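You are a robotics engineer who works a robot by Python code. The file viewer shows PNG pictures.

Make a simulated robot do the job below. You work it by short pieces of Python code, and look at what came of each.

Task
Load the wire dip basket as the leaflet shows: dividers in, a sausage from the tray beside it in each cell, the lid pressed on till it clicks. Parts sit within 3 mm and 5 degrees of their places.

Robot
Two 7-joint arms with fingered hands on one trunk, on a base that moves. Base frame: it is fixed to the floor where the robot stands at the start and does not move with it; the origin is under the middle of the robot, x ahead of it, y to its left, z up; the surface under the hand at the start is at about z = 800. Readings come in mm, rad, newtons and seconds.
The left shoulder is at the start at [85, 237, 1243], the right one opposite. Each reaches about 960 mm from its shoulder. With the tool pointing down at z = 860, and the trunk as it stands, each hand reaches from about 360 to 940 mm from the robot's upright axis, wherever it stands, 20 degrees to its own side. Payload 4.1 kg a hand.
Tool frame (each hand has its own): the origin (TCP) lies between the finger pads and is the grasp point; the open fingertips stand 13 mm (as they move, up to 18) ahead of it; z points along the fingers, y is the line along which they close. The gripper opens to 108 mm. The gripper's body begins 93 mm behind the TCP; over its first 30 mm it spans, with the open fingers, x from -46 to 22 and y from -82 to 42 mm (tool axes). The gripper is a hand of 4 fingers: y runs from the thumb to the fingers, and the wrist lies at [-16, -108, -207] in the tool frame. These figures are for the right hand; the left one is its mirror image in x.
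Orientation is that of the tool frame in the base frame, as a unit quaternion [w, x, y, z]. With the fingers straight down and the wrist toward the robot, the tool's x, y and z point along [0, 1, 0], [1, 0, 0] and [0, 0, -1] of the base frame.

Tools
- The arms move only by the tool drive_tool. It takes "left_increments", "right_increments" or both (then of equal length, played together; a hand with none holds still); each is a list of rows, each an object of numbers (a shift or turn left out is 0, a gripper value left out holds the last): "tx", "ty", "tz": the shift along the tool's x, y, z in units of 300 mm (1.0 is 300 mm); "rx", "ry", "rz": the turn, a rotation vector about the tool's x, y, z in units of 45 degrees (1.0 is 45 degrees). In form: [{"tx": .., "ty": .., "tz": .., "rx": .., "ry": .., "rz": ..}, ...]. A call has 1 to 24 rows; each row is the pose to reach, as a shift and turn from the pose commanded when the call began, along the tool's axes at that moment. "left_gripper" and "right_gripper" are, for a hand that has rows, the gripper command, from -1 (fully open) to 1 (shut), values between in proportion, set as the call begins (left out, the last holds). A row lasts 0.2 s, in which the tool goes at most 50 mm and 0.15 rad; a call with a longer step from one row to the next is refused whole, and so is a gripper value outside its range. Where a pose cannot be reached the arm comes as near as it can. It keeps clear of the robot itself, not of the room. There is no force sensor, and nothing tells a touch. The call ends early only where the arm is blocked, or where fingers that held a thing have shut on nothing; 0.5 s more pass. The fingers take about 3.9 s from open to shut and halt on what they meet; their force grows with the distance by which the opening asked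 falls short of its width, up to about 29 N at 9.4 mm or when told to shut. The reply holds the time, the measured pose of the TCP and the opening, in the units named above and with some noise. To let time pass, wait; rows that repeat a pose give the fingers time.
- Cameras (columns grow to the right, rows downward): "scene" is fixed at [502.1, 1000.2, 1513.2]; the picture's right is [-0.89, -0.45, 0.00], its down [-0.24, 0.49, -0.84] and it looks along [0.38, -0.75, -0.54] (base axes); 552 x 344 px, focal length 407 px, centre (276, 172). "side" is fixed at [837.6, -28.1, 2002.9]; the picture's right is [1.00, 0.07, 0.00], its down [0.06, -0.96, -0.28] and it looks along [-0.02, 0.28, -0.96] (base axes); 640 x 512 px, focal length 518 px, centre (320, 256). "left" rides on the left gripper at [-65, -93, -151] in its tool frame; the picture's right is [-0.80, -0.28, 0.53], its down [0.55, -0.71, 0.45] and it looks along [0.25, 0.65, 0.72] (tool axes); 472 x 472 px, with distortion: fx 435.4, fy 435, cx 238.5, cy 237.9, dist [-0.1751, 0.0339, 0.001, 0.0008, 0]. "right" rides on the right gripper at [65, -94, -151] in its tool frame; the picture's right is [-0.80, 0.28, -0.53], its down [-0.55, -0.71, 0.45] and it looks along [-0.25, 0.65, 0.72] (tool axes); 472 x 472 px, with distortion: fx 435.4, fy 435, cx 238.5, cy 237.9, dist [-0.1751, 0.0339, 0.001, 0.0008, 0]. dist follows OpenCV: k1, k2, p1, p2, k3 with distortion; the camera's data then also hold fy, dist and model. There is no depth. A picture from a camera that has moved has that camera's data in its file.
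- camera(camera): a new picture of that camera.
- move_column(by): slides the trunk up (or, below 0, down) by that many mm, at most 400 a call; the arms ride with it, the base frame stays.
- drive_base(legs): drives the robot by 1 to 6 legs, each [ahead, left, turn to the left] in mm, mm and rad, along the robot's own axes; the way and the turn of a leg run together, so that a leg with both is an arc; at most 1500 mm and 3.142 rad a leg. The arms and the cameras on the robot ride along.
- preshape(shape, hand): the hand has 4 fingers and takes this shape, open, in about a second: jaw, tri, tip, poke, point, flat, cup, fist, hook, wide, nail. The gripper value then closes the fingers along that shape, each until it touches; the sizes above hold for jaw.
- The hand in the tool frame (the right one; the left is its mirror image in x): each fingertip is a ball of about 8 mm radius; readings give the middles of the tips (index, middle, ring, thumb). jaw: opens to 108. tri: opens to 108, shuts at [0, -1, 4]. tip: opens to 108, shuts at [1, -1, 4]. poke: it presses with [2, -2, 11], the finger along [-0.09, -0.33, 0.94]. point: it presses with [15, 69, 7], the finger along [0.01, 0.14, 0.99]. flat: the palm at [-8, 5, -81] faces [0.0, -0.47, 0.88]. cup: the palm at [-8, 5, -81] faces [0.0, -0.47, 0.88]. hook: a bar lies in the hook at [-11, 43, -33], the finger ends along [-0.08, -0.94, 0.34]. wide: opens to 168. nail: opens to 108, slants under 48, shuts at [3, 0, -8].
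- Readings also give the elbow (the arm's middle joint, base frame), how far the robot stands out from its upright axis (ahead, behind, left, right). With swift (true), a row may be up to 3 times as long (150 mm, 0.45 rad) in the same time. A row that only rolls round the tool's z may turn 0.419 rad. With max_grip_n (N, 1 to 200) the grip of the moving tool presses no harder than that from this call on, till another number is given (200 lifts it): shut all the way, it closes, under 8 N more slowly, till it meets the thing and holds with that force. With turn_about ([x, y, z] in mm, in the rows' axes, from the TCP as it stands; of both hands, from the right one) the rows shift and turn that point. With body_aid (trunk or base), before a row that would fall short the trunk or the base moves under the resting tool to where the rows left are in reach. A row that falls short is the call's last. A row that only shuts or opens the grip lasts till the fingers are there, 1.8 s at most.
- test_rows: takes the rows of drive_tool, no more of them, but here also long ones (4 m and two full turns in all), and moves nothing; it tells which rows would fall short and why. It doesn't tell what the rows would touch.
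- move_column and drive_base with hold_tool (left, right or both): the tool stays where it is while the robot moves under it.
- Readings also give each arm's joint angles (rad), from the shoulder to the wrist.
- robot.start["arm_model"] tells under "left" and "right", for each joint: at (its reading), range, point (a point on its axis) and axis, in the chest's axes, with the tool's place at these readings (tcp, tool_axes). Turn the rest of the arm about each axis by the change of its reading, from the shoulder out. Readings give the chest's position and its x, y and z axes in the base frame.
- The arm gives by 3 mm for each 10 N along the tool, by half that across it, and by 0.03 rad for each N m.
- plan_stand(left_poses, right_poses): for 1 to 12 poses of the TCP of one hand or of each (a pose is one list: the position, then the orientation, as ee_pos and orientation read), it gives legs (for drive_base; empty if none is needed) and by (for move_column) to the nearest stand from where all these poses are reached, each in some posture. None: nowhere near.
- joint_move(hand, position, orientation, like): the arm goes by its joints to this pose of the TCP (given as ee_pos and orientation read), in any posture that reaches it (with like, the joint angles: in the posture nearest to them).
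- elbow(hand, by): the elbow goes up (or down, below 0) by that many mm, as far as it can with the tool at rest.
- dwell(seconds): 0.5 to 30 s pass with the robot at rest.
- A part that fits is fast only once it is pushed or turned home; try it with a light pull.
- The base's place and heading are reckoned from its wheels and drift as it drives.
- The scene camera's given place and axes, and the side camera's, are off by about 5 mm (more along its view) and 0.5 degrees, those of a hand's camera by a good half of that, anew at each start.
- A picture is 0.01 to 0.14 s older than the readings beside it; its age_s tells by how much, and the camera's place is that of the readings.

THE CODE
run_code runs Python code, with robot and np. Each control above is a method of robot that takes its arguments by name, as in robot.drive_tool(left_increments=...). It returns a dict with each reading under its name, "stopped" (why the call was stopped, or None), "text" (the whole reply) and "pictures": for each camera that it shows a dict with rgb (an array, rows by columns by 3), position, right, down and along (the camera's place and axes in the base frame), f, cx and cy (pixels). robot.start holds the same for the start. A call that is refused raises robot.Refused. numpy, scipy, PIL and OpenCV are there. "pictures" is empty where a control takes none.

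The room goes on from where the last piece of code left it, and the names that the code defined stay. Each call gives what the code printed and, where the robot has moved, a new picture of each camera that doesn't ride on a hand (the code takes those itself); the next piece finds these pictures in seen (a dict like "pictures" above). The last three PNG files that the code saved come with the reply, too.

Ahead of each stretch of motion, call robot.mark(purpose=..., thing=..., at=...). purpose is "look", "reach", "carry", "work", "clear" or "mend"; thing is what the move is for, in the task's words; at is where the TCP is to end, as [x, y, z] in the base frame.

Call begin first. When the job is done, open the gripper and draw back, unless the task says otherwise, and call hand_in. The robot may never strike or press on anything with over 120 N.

Request:
begin()

```text
The code runs in /workdir/runs/start0.
time: 0.0
left_ee_pos: [597.0, 312.2, 1106.4]
left_orientation: [0.0, 0.708, 0.706, -0.001]
left_grip_width: 107.6
left_shape: jaw
left_fingertips: [[-9.0, 61.1, 4.1], [9.3, 60.5, 4.4], [28.2, 62.8, 0.1], [6.9, -61.6, 2.1]]
left_joint angles: [0.766, 1.21, -0.482, 2.269, 1.011, -1.574, 1.03]
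left_elbow: [277.6, 564.1, 1179.9]
right_ee_pos: [585.3, -220.3, 1104.0]
right_orientation: [0.0, 0.707, 0.707, -0.001]
right_grip_width: 107.9
right_shape: jaw
right_fingertips: [[9.2, 60.6, 4.4], [-10.7, 62.4, 4.5], [-27.4, 62.0, 0.0], [-6.7, -61.0, 2.1]]
right_joint angles: [1.052, 1.124, -0.606, 2.009, -2.061, 1.604, -2.197]
right_elbow: [338.8, -523.9, 1218.5]
trunk travel left (down, up): [-743.0, 197.0]
robot x, y, heading: [3.6, 1.2, 0.002]
stands out: [679.0, 289.0, 643.0, 606.0]
chest position: [5.6, 0.0, 1236.2]
chest axes: [[1.0, 0.0, -0.0039], [0.0, 1.0, -0.0003], [0.0039, 0.0003, 1.0]]
at 0 s; pictures: scene, side
```

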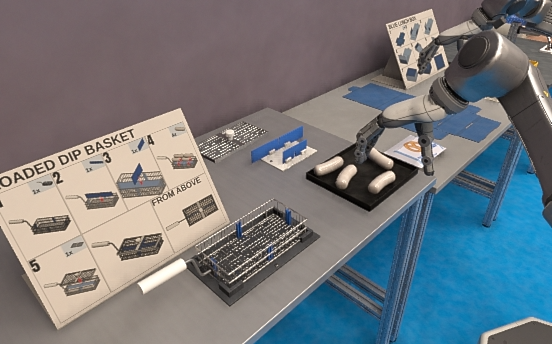

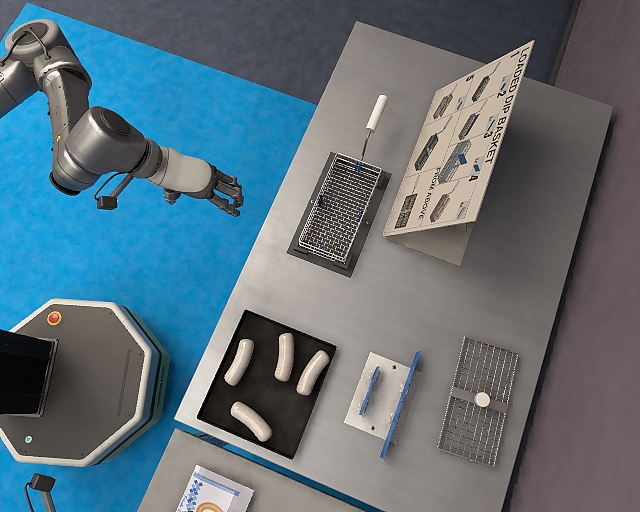

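```python
from PIL import Image
import cv2, json
print(robot.start.keys())
print(robot.start['arm_model'])
P={}
for c in ['scene','side','left','right']:
    r=robot.camera(camera=c)
    P[c]=r['pictures'][c]
    print(c,{k:v for k,v in P[c].items() if k!='rgb'})
def save(im,name,box=None,s=1):
    if isinstance(im,dict): im=im['rgb']
    im=np.asarray(im).astype(np.uint8)
    if box: im=im[box[1]:box[3],box[0]:box[2]]
    if s!=1: im=cv2.resize(im,None,fx=s,fy=s,interpolation=cv2.INTER_CUBIC)
    Image.fromarray(im).save(name)
save(P['scene'],'a.png',(0,90,250,344),4)
save(np.hstack([P['left']['rgb'],P['right']['rgb']]),'b.png',s=1.5)
save(P['side'],'c.png',(270,20,560,300),4)
```

```text
dict_keys(['stopped', 'text', 'time', 'left_ee_pos', 'left_orientation', 'left_grip_width', 'left_shape', 'left_fingertips', 'left_joint angles', 'left_elbow', 'right_ee_pos', 'right_orientation', 'right_grip_width', 'right_shape', 'right_fingertips', 'right_joint angles', 'right_elbow', 'trunk travel left (down, up)', 'robot x, y, heading', 'stands out', 'chest position', 'chest axes', 'pictures', 'arm_model'])
{'left': {'at': [0.7655, 1.20899, -0.48258, 2.2691, 1.01037, -1.57376, 1.0294], 'range': [[-1.15192, 2.96706], [-0.40143, 2.56563], [-2.56563, 2.56563], [0.03491, 2.51327], [-2.86234, 2.86234], [-2.00713, 2.00713], [-3.00197, 3.00197]], 'point': [[65.2, 165.3, 0.6], [80.3, 237.1, 6.5], [129.3, 338.8, -15.2], [271.7, 564.0, -57.6], [343.2, 487.3, -23.8], [479.3, 328.6, 80.8], [512.7, 328.6, 37.1]], 'axis': [[0.0011, -0.9553, -0.2958], [0.7185, -0.2049, 0.6647], [-0.4265, -0.8846, 0.1883], [0.1533, -0.2759, -0.9489], [-0.4086, 0.8566, -0.3151], [-0.6807, -0.5159, -0.5201], [-0.6069, -0.0005, 0.7948]], 'slides': [False, False, False, False, False, False, False], 'tcp': [588.9, 312.5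, -125.4], 'tool_axes': [[-0.0008, 1.0, 0.0], [1.0, 0.0008, 0.0064], [0.0064, 0.0001, -1.0]]}, 'right': {'at': [1.05191, 1.12364, -0.60476, 2.00922, -2.06071, 1.60361, -2.19719], 'range': [[-1.15192, 2.96706], [-0.40143, 2.56563], [-2.56563, 2.56563], [0.03491, 2.51327], [-2.86234, 2.86234], [-2.00713, 2.00713], [-3.00197, 3.00197]], 'point': [[65.2, -166.0, 0.5], [84.1, -236.3, 11.0], [151.9, -328.3, -0.8], [334.4, -526.4, -16.6], [408.6, -456.8, 25.8], [466.6, -236.8, 79.5], [500.0, -236.8, 35.8]], 'axis': [[-0.0011, -0.9554, 0.2953], [-0.4927, -0.2564, -0.8316], [0.5905, -0.8004, -0.1031], [-0.2456, -0.2999, 0.9218], [0.4453, 0.8098, 0.3821], [-0.6442, 0.5861, -0.4914], [0.6069, 0.0007, -0.7948]], 'slides': [False, False, False, False, False, False, False], 'tcp': [576.1, -220.4, -126.7], 'tool_axes': [[-0.0005, 1.0, 0.0006], [1.0, 0.0005, 0.0064], [0.0064, 0.0006, -1.0]]}}
scene {'position': array([ 502.1, 1000.2, 1513.2]), 'right': array([-0.8941, -0.4479,  0.    ]), 'down': array([-0.2434,  0.4859, -0.8394]), 'along': array([ 0.376 , -0.7505, -0.5435]), 'f': 407.4, 'cx': 276.0, 'cy': 172.0, 'age_s': 0.046}
side {'position': array([ 837.6,  -28.1, 2002.9]), 'right': array([0.9979, 0.0651, 0.    ]), 'down': array([ 0.0625, -0.9574, -0.2819]), 'along': array([-0.0184,  0.2813, -0.9594]), 'f': 517.7, 'cx': 320.0, 'cy': 256.0, 'age_s': 0.016}
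left {'position': array([ 504.8,  248.6, 1257.2]), 'right': array([-0.2834, -0.7981, -0.5317]), 'down': array([-0.7072,  0.5484, -0.4462]), 'along': array([ 0.6477,  0.2496, -0.7198]), 'f': 435.4, 'cx': 238.5, 'cy': 237.9, 'fy': 435.0, 'dist': array([-0.1751,  0.0339,  0.001 ,  0.0008,  0.    ]), 'model': 'radial', 'age_s': 0.046}
right {'position': array([ 491.5, -154.6, 1256. ]), 'right': array([ 0.2858, -0.798 ,  0.5306]), 'down': array([-0.7058, -0.5498, -0.4466]), 'along': array([ 0.6481, -0.2468, -0.7204]), 'f': 435.4, 'cx': 238.5, 'cy': 237.9, 'fy': 435.0, 'dist': array([-0.1751,  0.0339,  0.001 ,  0.0008,  0.    ]), 'model': 'radial', 'age_s': 0.018}
at 0 s; pictures: a.png, b.png, c.png
```

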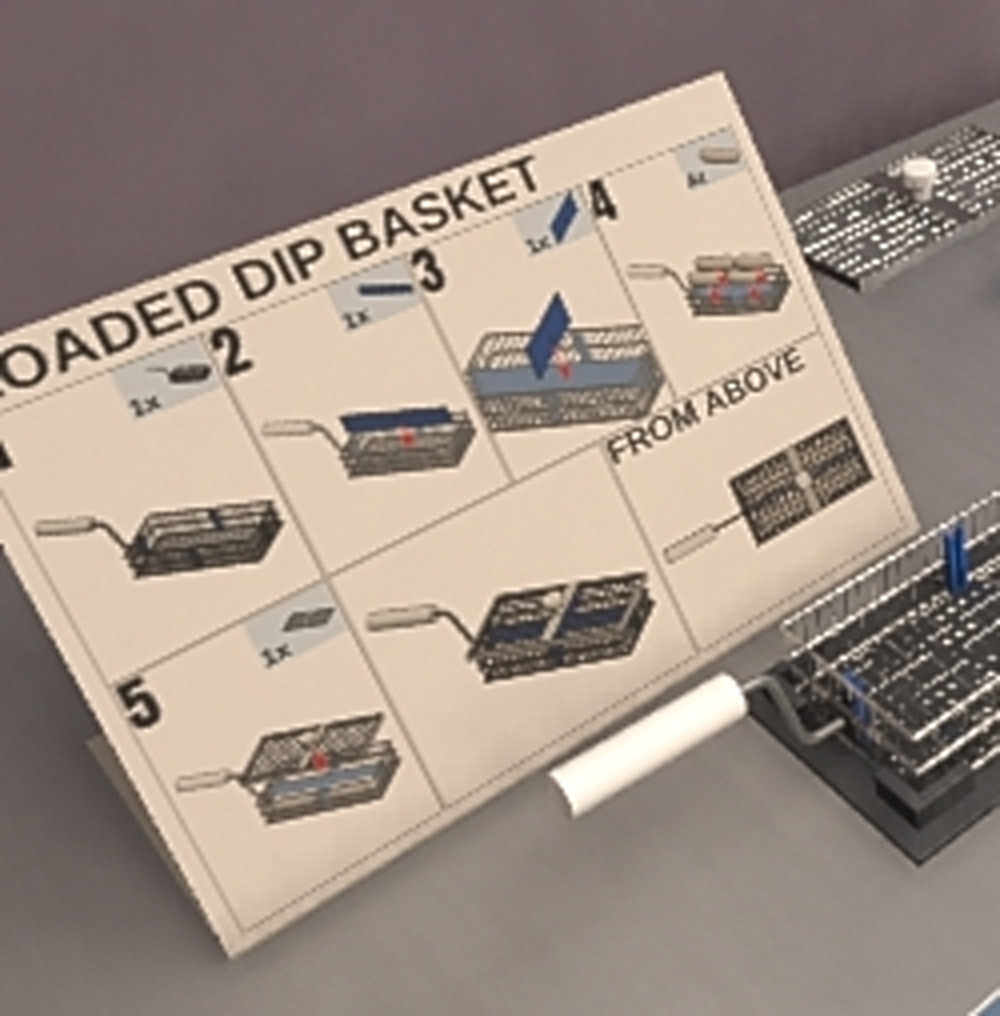

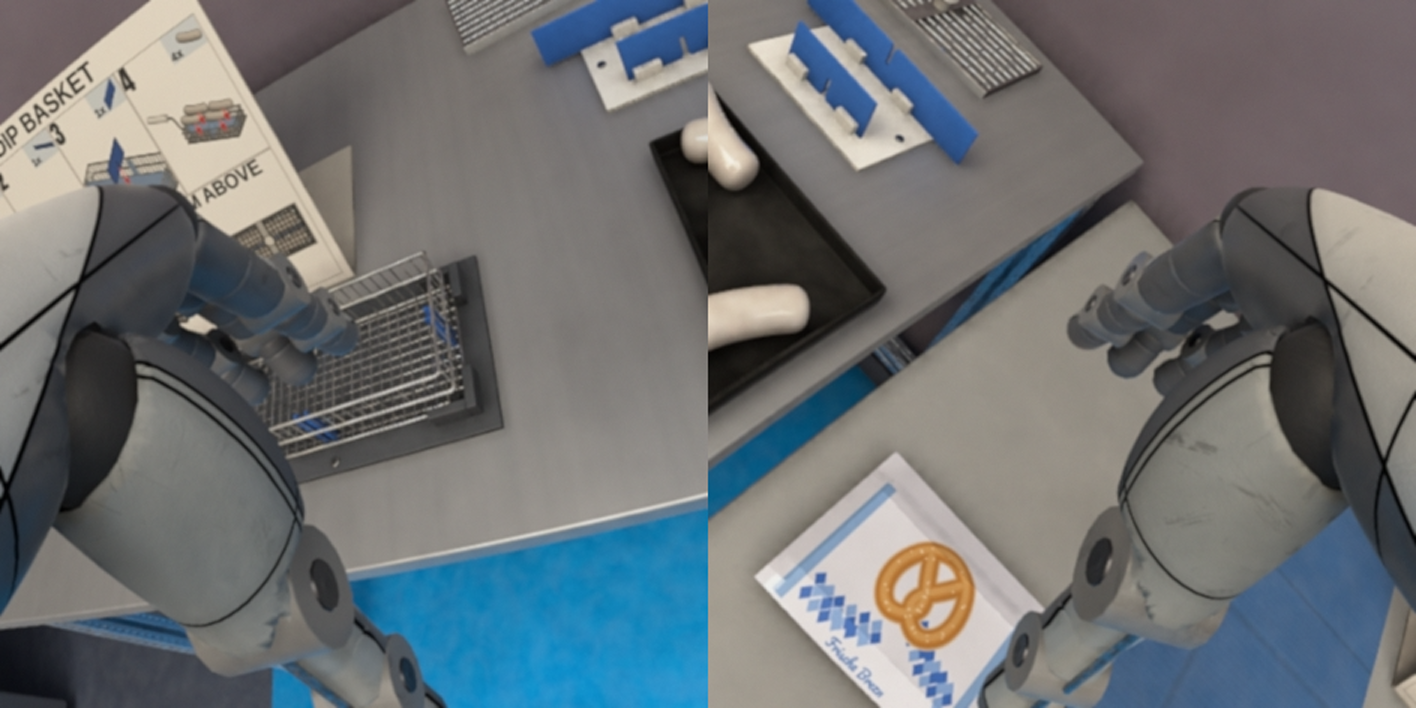

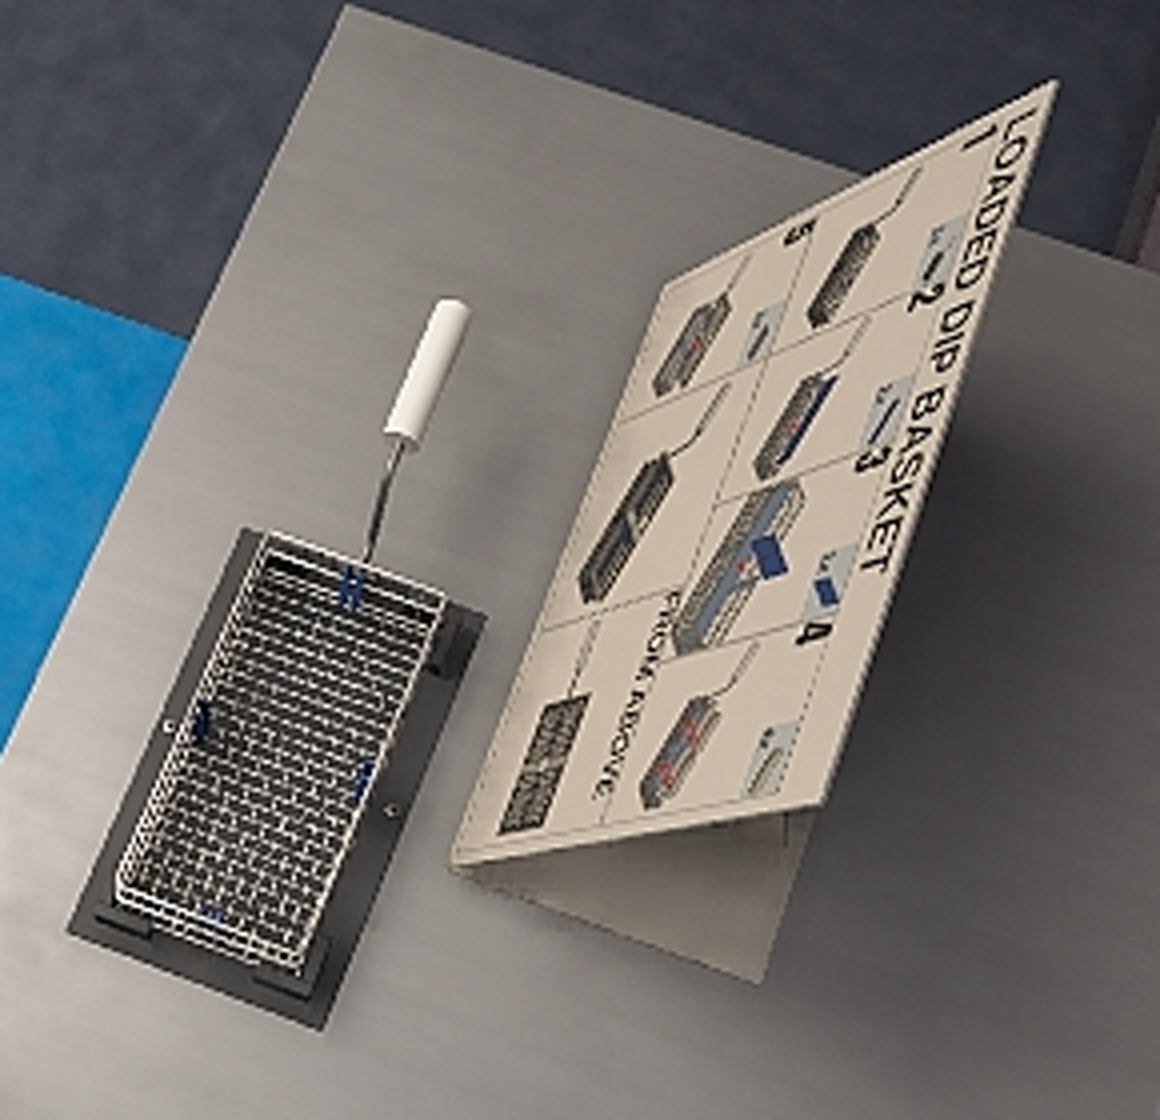

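```python
def shot(c,n=4):
    ims=[]
    for i in range(n):
        p=robot.camera(camera=c)['pictures'][c]
        ims.append(p['rgb'].astype(float))
    p=dict(p); p['rgb']=np.clip(np.mean(ims,0)+.5,0,255).astype(np.uint8)
    return p
P0={c:shot(c,6) for c in ['scene','side','left','right']}
def grid(im,name,box,s,step=10,gain=1.0):
    if isinstance(im,dict): im=im['rgb']
    x0,y0,x1,y1=box
    c=np.clip(im[y0:y1,x0:x1].astype(float)*gain,0,255).astype(np.uint8)
    c=cv2.resize(c,None,fx=s,fy=s,interpolation=cv2.INTER_CUBIC)
    c=cv2.copyMakeBorder(c,0,24,0,40,cv2.BORDER_CONSTANT,value=(255,255,255))
    H,W=c.shape[0]-24,c.shape[1]-40
    for x in range((x0+step-1)//step*step,x1,step):
        X=int((x-x0+.5)*s); cv2.line(c,(X,H-6),(X,H+5),(255,0,0),1); cv2.putText(c,str(x),(X-12,H+18),0,.38,(0,0,0),1)
    for y in range((y0+step-1)//step*step,y1,step):
        Y=int((y-y0+.5)*s); cv2.line(c,(W-6,Y),(W+5,Y),(255,0,0),1); cv2.putText(c,str(y),(W+7,Y+4),0,.38,(0,0,0),1)
    Image.fromarray(c).save(name)
grid(P0['side'],'a.png',(330,320,540,480),6)
grid(P0['scene'],'b.png',(190,110,330,190),9)
grid(P0['right'],'c.png',(0,0,240,140),5)
```

```text
at 0 s; pictures: a.png, b.png, c.png
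```

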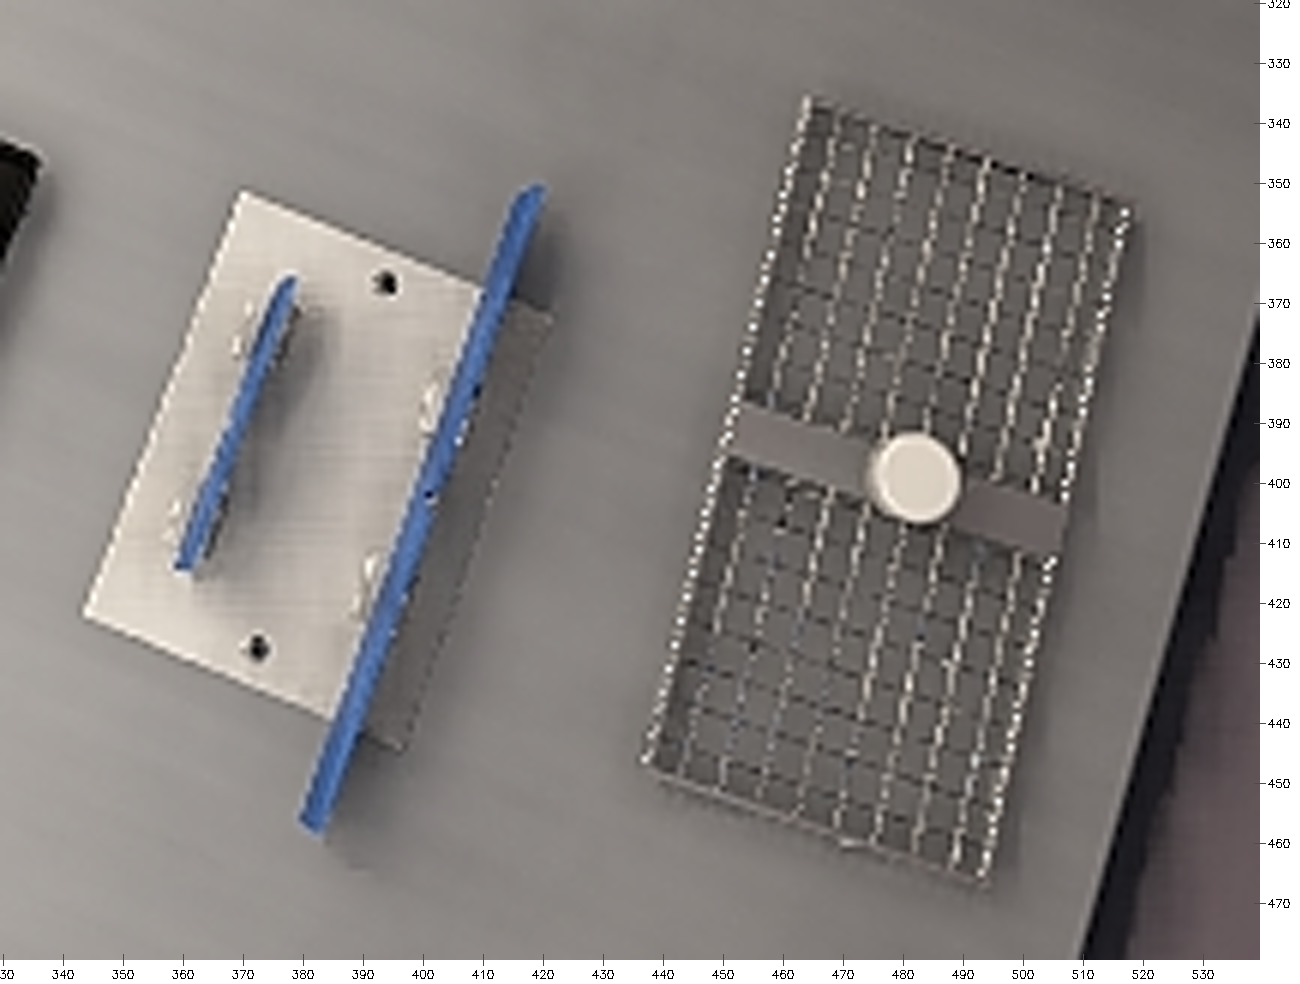

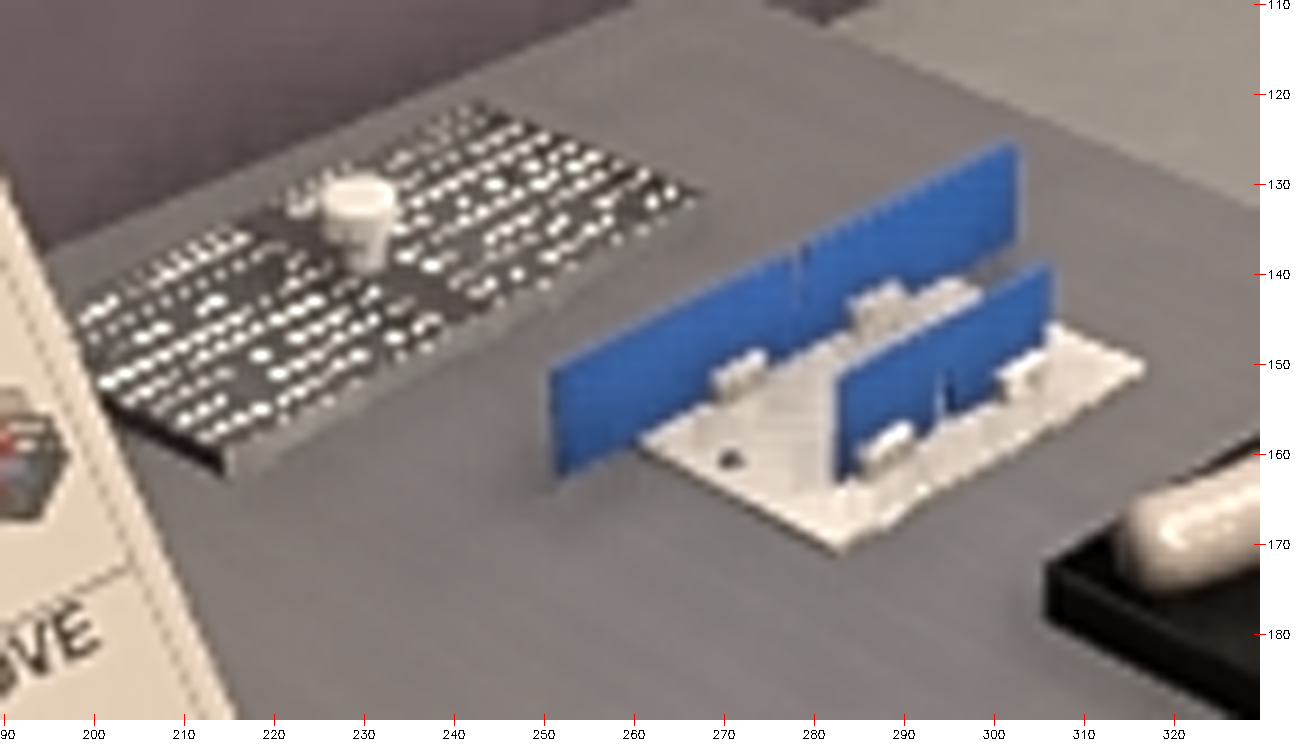

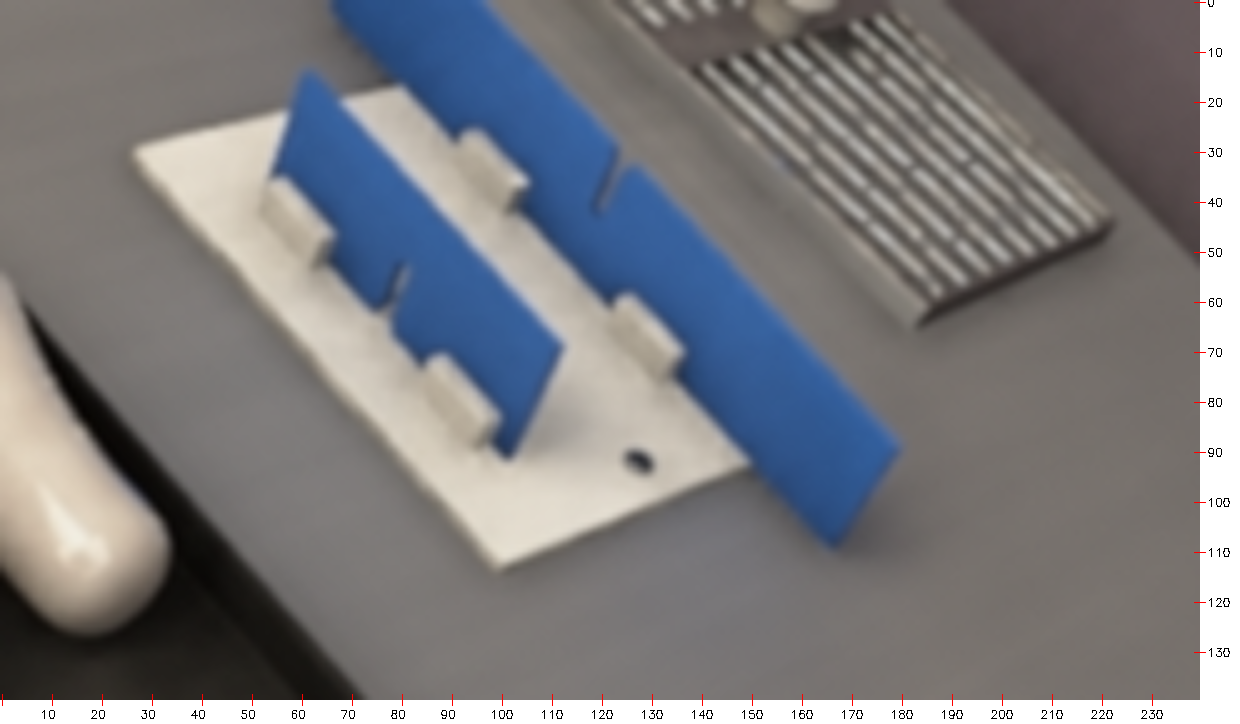

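```python
grid(P0['side'],'a.png',(280,140,400,285),8)
grid(P0['scene'],'b.png',(175,190,330,310),8)
grid(P0['left'],'c.png',(160,155,350,330),6)
```

```text
at 0 s; pictures: a.png, b.png, c.png
```

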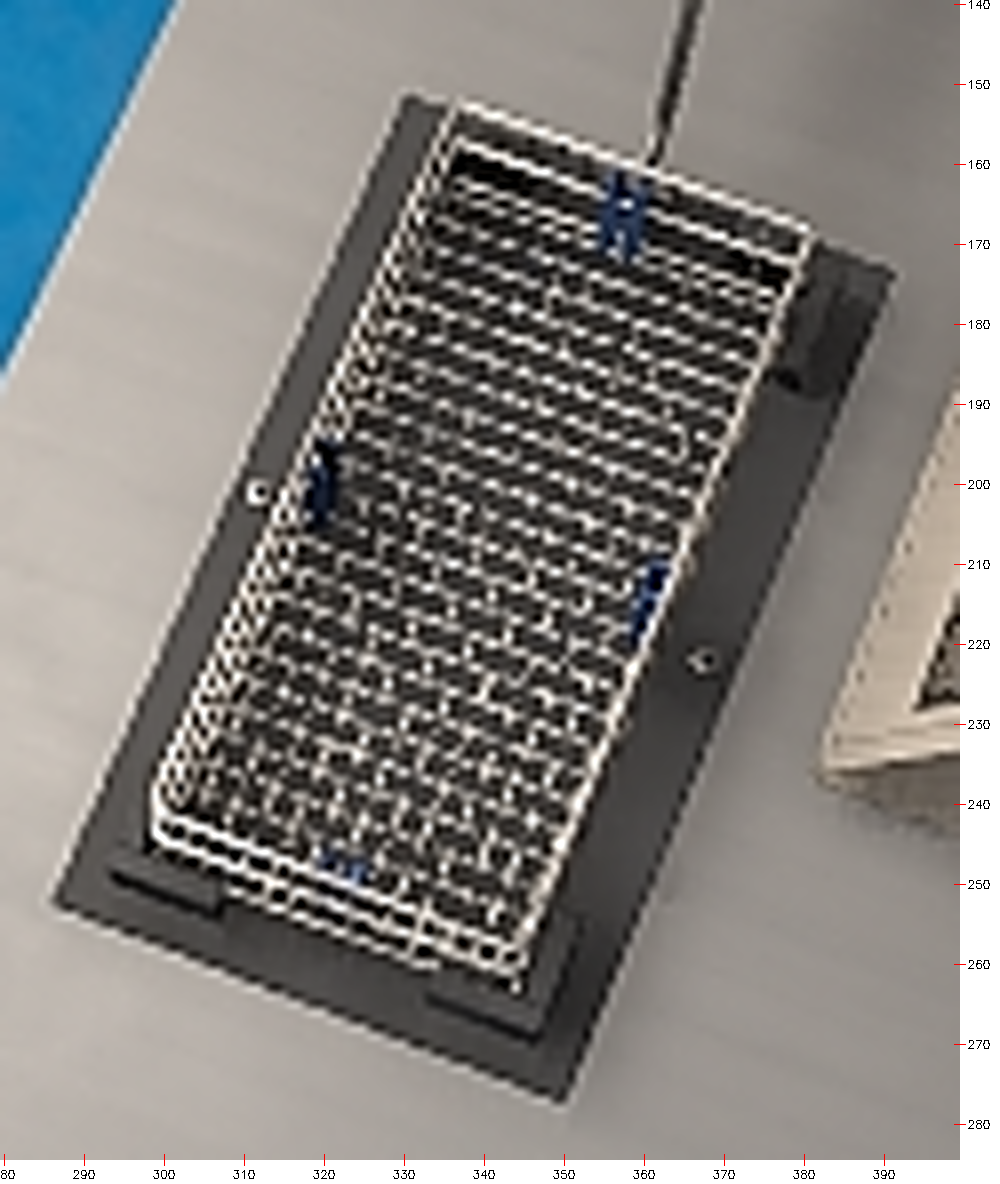

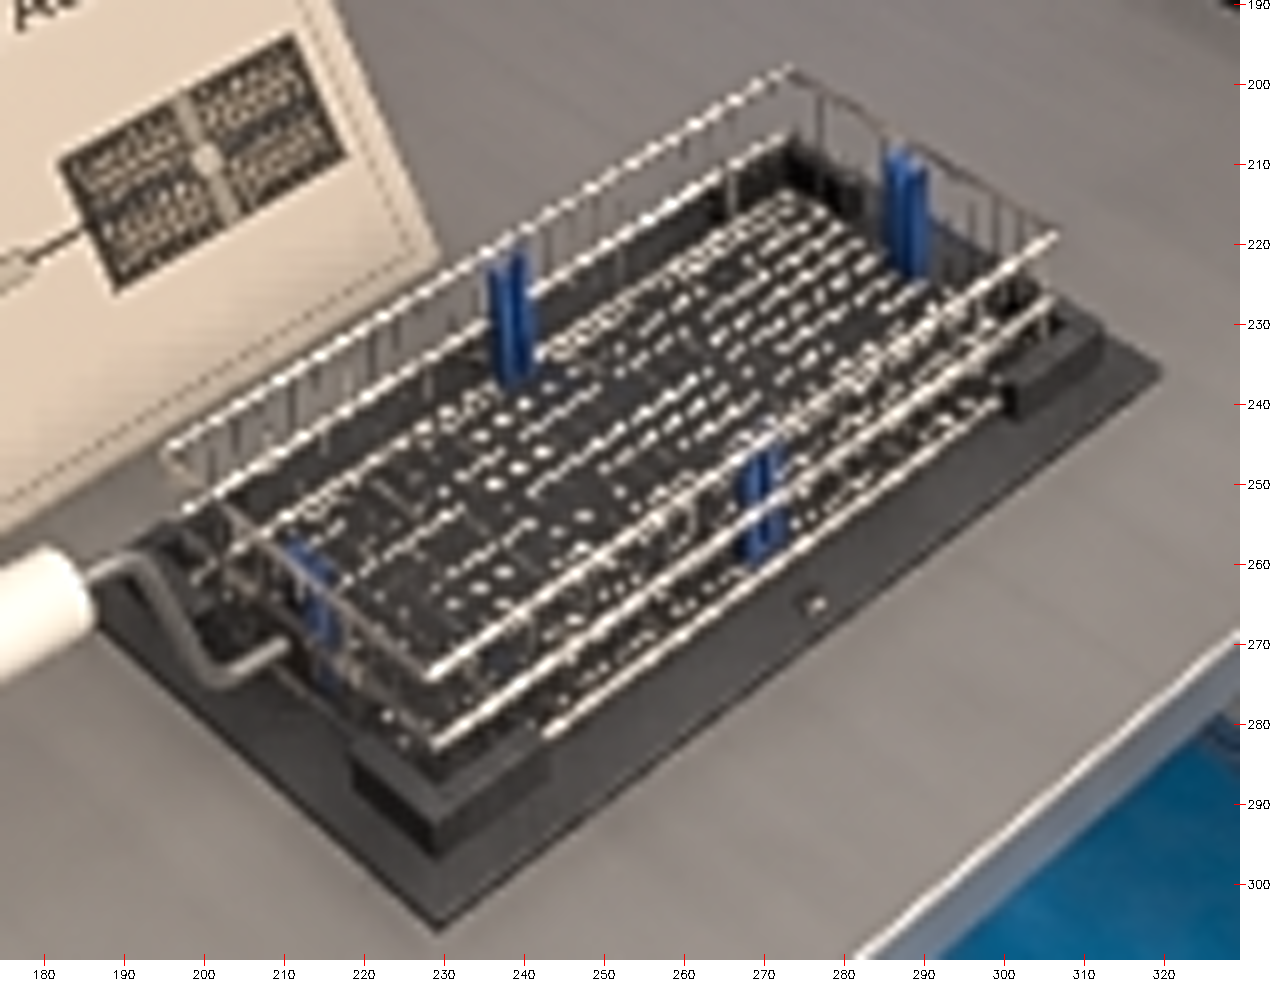

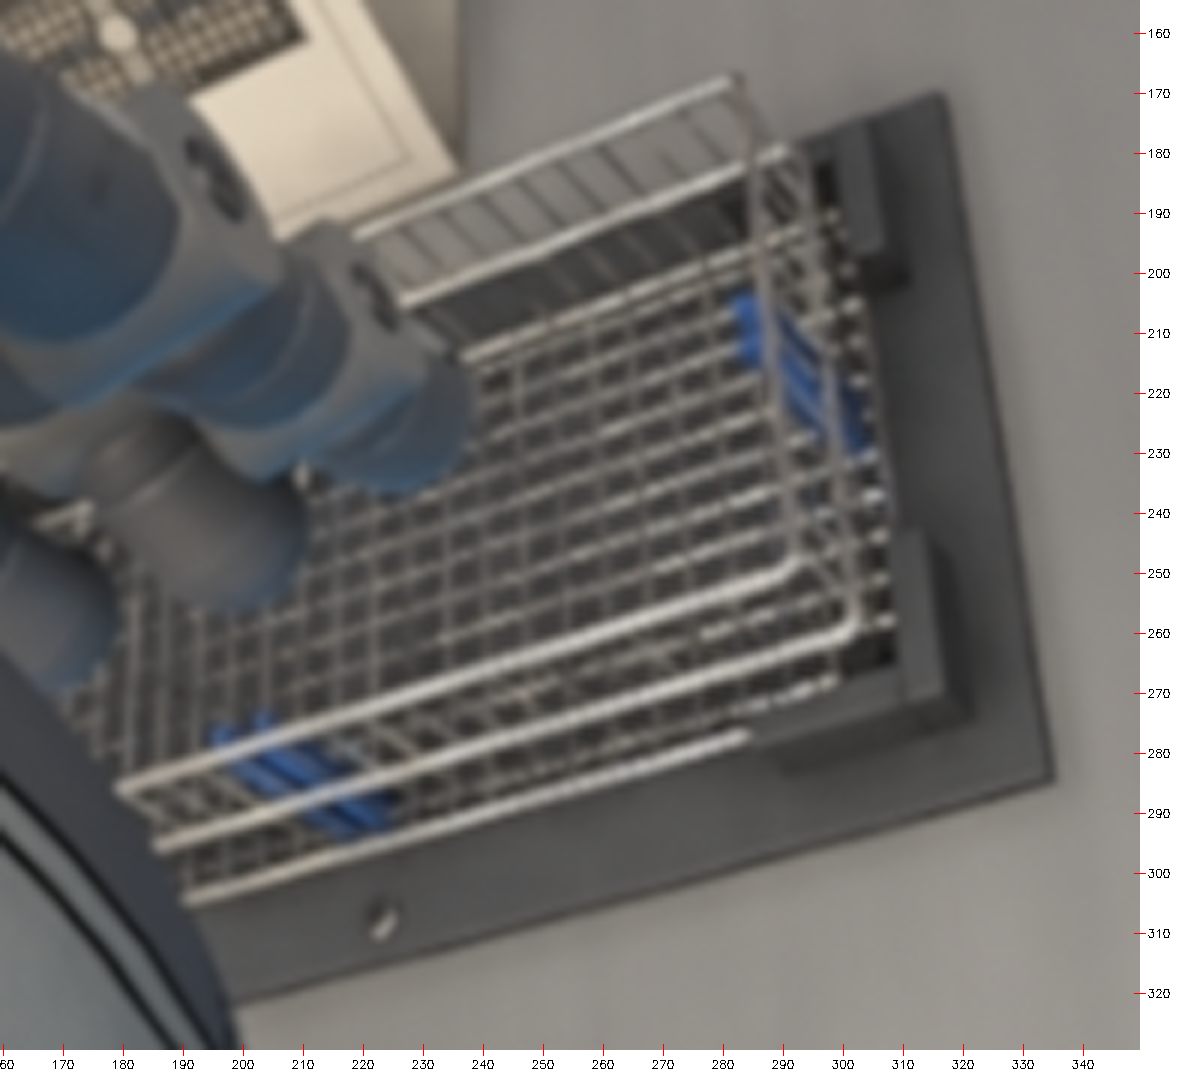

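```python
grid(P0['side'],'a.png',(165,295,345,470),6)
grid(P0['scene'],'b.png',(295,130,445,220),8)
grid(P0['left'],'c.png',(280,0,472,130),6)
```

```text
at 0 s; pictures: a.png, b.png, c.png
```

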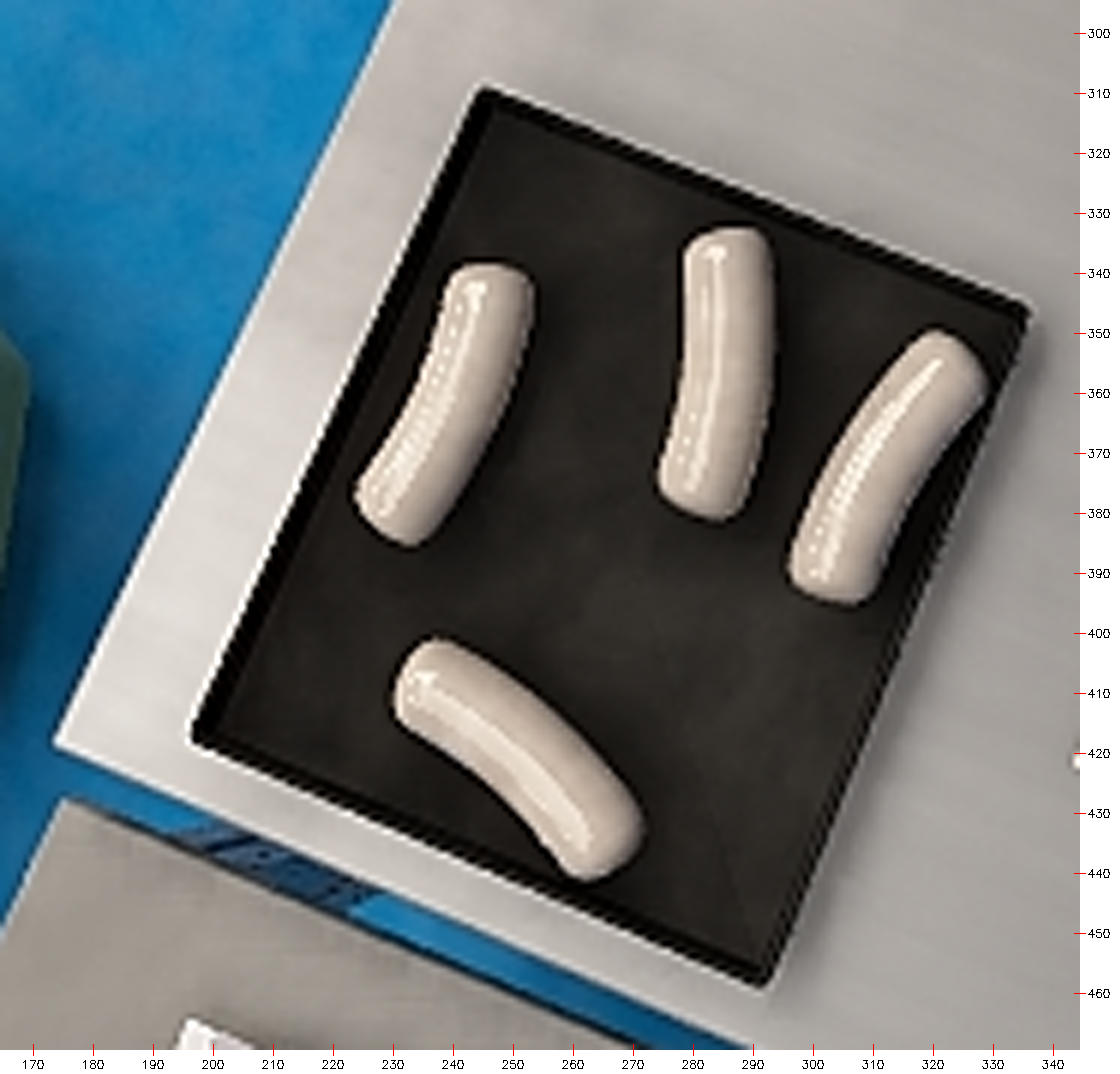

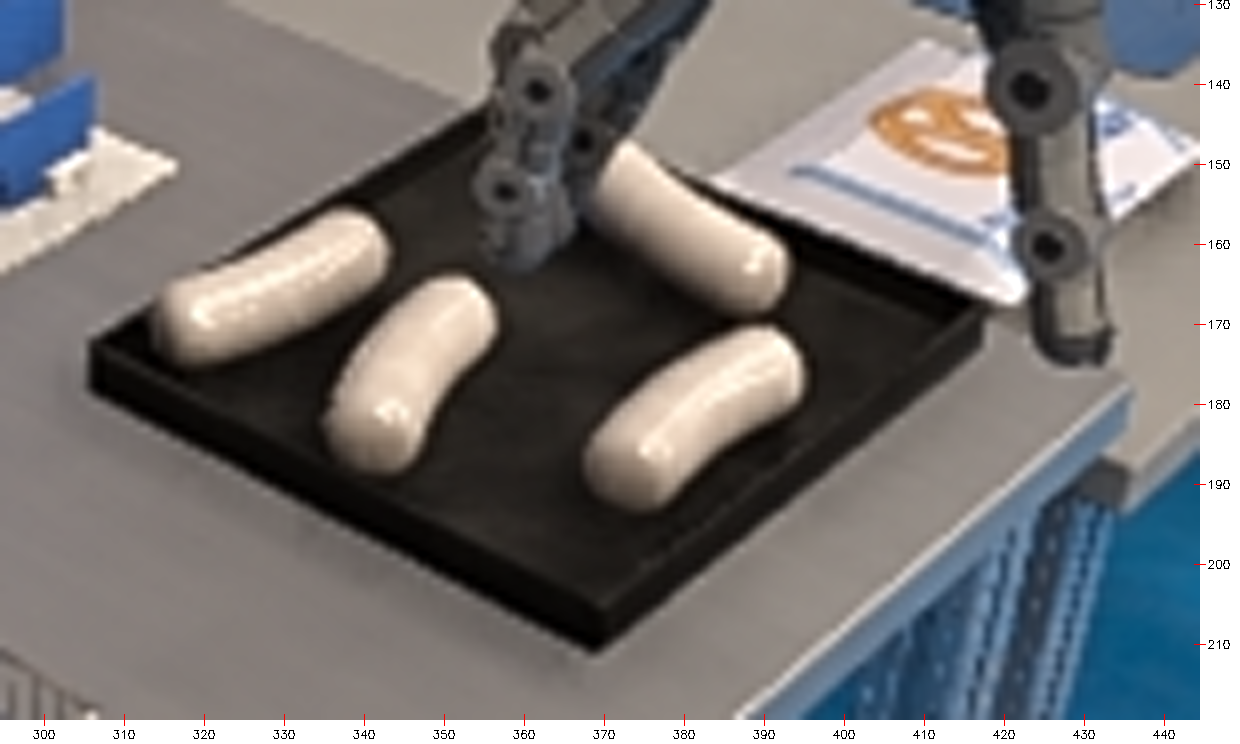

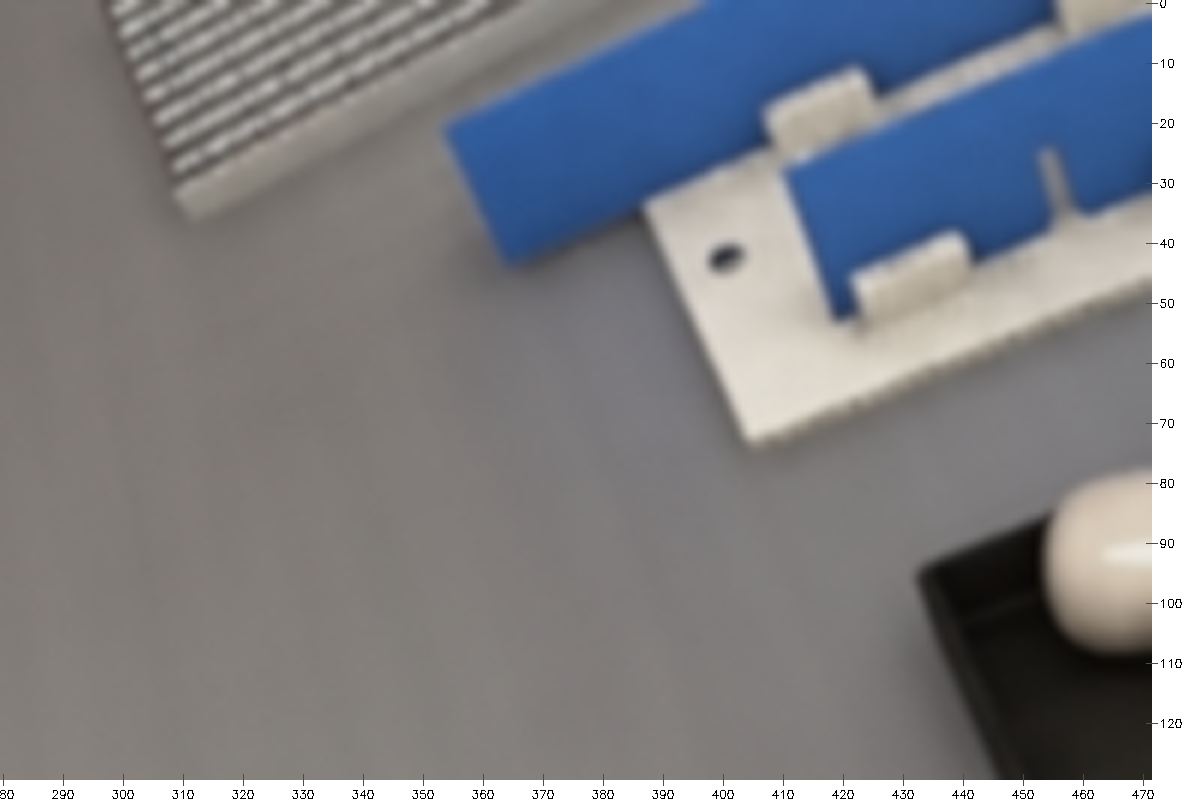

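```python
from scipy.spatial.transform import Rotation as Rot, Slerp
from scipy.optimize import least_squares
np.set_printoptions(precision=2,suppress=True,linewidth=160)
CORR={c:np.zeros(6) for c in ['scene','side','left','right']}
for c in P0: P0[c]['name']=c
_shot=shot
def shot(c,n=4):
    ims=[];pos=[];Rs=[];ee=[];q=[]
    for i in range(n):
        r=robot.camera(camera=c); p=r['pictures'][c]
        ims.append(p['rgb'].astype(float)); pos.append(p['position']); Rs.append(np.array([p['right'],p['down'],p['along']]))
    p=dict(p); p['rgb']=np.clip(np.mean(ims,0)+.5,0,255).astype(np.uint8); p['name']=c
    p['position']=np.mean(pos,0); p['right'],p['down'],p['along']=np.mean(Rs,0)
    return p
def cpose(p,corr=None):
    d=(corr or CORR)[p['name']]
    R=Rot.from_matrix(np.array([p['right'],p['down'],p['along']]).T).as_matrix()
    return np.array(p['position'])+R@d[:3], R@Rot.from_rotvec(d[3:]).as_matrix()
def proj(p,X,corr=None):
    o,R=cpose(p,corr); X=np.asarray(X,float)
    v=(X-o)@R; x=v[...,0]/v[...,2]; y=v[...,1]/v[...,2]
    if 'dist' in p:
        k1,k2,p1,p2,k3=p['dist']; r2=x*x+y*y; g=1+k1*r2+k2*r2*r2+k3*r2**3
        x,y=x*g+2*p1*x*y+p2*(r2+2*x*x), y*g+p1*(r2+2*y*y)+2*p2*x*y
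    return np.stack([p['f']*x+p['cx']-.5,p.get('fy',p['f'])*y+p['cy']-.5],-1)
def ray(p,uv,corr=None):
    o,R=cpose(p,corr)
    xd=(uv[0]+.5-p['cx'])/p['f']; yd=(uv[1]+.5-p['cy'])/p.get('fy',p['f']); x,y=xd,yd
    if 'dist' in p:
        k1,k2,p1,p2,k3=p['dist']
        for i in range(30):
            r2=x*x+y*y; g=1+k1*r2+k2*r2*r2
            x,y=(xd-2*p1*x*y-p2*(r2+2*x*x))/g,(yd-p1*(r2+2*y*y)-2*p2*x*y)/g
    d=R@np.array([x,y,1]); return o,d/np.linalg.norm(d)
def onz(p,uv,z):
    o,d=ray(p,uv); return o+d*(z-o[2])/d[2]
def tri(obs):
    A=np.zeros((3,3));b=np.zeros(3)
    for p,uv in obs:
        o,d=ray(p,uv); M=np.eye(3)-np.outer(d,d); A+=M;b+=M@o
    return np.linalg.solve(A,b)
OBS={}
def add(p,x0,y0,s,**k):
    for n,(X,Y) in k.items(): OBS.setdefault(n,[]).append((p,np.array([x0+X/s-.5,y0+Y/s-.5])))
add(P0['side'],330,320,6,rA=(243,191),rB=(84,613),rs1=(386,283),rs2=(258,648),Lt1=(540,186),Lt2=(318,832),St1=(292,277),St2=(185,572),lid1=(808,98),lid2=(643,765),lid3=(985,882),knob=(917,477))
add(P0['scene'],190,110,9,rA=(838,551),rB=(1147,366),rs1=(731,459),Lt1=(553,372),Lt2=(1016,143),Lb1=(558,479),Lb2=(1018,243),St1=(838,378),St2=(1052,263),Sb1=(838,481),lid1=(225,452),lid2=(703,192),knob=(359,196))
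add(P0['right'],0,0,5,rA=(133,152),rB=(498,568),rs2=(639,461),Lt2=(902,449),Lb2=(833,551),St1=(308,69),St2=(566,346),lid2=(925,308),lid3=(1112,218))
add(P0['left'],280,0,6,rA=(750,443),rs1=(727,258),Lt1=(441,128),Lb1=(508,268),St1=(783,172),Sb1=(835,322),lid1=(172,190),t2=(918,572))
add(P0['side'],280,140,8,b1=(405,93),b3=(565,1106),b4=(52,905),bs1=(258,492),k1=(455,102),k2=(815,232),k3=(522,950),k4=(157,808))
add(P0['scene'],175,190,8,b1=(438,930),b4=(1163,371),bs1=(812,602),k1=(430,675),k4=(1056,234),k3=(790,68),k2=(163,452))
add(P0['left'],160,155,6,b3=(943,92),b4=(1053,778),bs1=(381,918),k3=(735,78),k4=(795,568))
add(P0['side'],165,295,6,t1=(482,85),t2=(1034,310),t4=(190,738),tab=(54,742))
add(P0['scene'],295,130,8,t1=(598,612),t2=(88,343),t4=(985,308),tab=(1130,385))
def ba(verbose=True):
    names=[n for n in OBS if len(OBS[n])>1]; cams=list(CORR)
    X0=np.array([tri(OBS[n]) for n in names])
    def res(x):
        corr={c:x[6*i:6*i+6] for i,c in enumerate(cams)}; X=x[24:].reshape(-1,3); r=[]
        for c in cams:
            s=1 if c in('scene','side') else .55
            r+=list(corr[c][:3]/(np.array([3.5,3.5,6])*s))+list(corr[c][3:]/(0.006*s))
        for n,Xi in zip(names,X):
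            for p,uv in OBS[n]: r+=list((proj(p,Xi,corr)-uv)/0.5)
        return np.array(r)
    s=least_squares(res,np.r_[np.concatenate([CORR[c] for c in cams]),X0.ravel()],loss='soft_l1',f_scale=2,x_scale='jac')
    for i,c in enumerate(cams): CORR[c]=s.x[6*i:6*i+6]; print(c,CORR[c][:3],np.degrees(CORR[c][3:]))
    PT=dict(zip(names,s.x[24:].reshape(-1,3)))
    if verbose:
        for n in names: print(n,PT[n],[round(float(np.linalg.norm(proj(p,PT[n])-uv)),1) for p,uv in OBS[n]])
    return PT
PT=ba()
```

```text
scene [-1.73 -0.11  0.42] [-0.43 -0.17  0.12]
side [-0.48  1.25 -3.21] [-0.16 -0.01 -0.19]
left [ 0.36 -0.88  0.74] [ 0.05  0.07 -0.08]
right [-1.25  0.29 -2.34] [ 0.   -0.05 -0.09]
rA [940.66  92.16 853.98] [0.2, 0.6, 0.2, 0.1]
rB [890.53 -58.32 854.97] [0.2, 0.5, 0.3]
rs1 [993.69  62.61 856.52] [0.2, 0.2, 0.1]
rs2 [952.45 -65.65 856.76] [0.1, 0.1]
Lt1 [1041.76   96.99  897.56] [0.1, 0.3, 0.1]
Lt2 [ 970.63 -121.79  897.91] [0.2, 0.1, 0.1]
St1 [955.59  59.05 898.07] [0.2, 0.3, 0.2, 0.1]
St2 [922.5  -41.88 899.26] [0.1, 0.2, 0.1]
lid1 [1146.26  140.62  861.62] [0.4, 0.2, 0.3]
lid2 [1086.78  -95.84  861.24] [0.4, 0.5, 0.3]
lid3 [1203.98 -123.96  861.14] [0.5, 0.4]
knob [1174.86    6.99  889.  ] [0.0, 0.0]
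Lb1 [1042.14   96.31  853.41] [0.3, 0.1]
Lb2 [ 968.25 -121.43  857.33] [0.1, 0.1]
Sb1 [955.01  59.11 856.16] [0.3, 0.1]
t2 [866.03  96.36 870.54] [0.2, 0.6, 0.4]
b1 [822.84 573.71 851.71] [0.0, 0.0]
b3 [888.93 256.78 852.36] [0.2, 0.1]
b4 [737.08 306.23 852.17] [0.1, 0.0, 0.0]
bs1 [787.94 437.47 854.69] [0.2, 0.1, 0.1]
k1 [838.97 544.24 905.  ] [0.2, 0.2]
k2 [945.23 509.43 904.67] [0.1, 0.1]
k3 [871.85 286.89 906.64] [0.4, 0.3, 0.2]
k4 [768.09 320.45 904.21] [0.3, 0.1, 0.1]
t1 [659.06 165.39 870.39] [0.2, 0.2]
t4 [582.55 -70.77 870.63] [0.2, 0.2]
tab [529.4  -76.23 849.56] [0.0, 0.0]
at 0 s; pictures: none, as the robot has not moved
```

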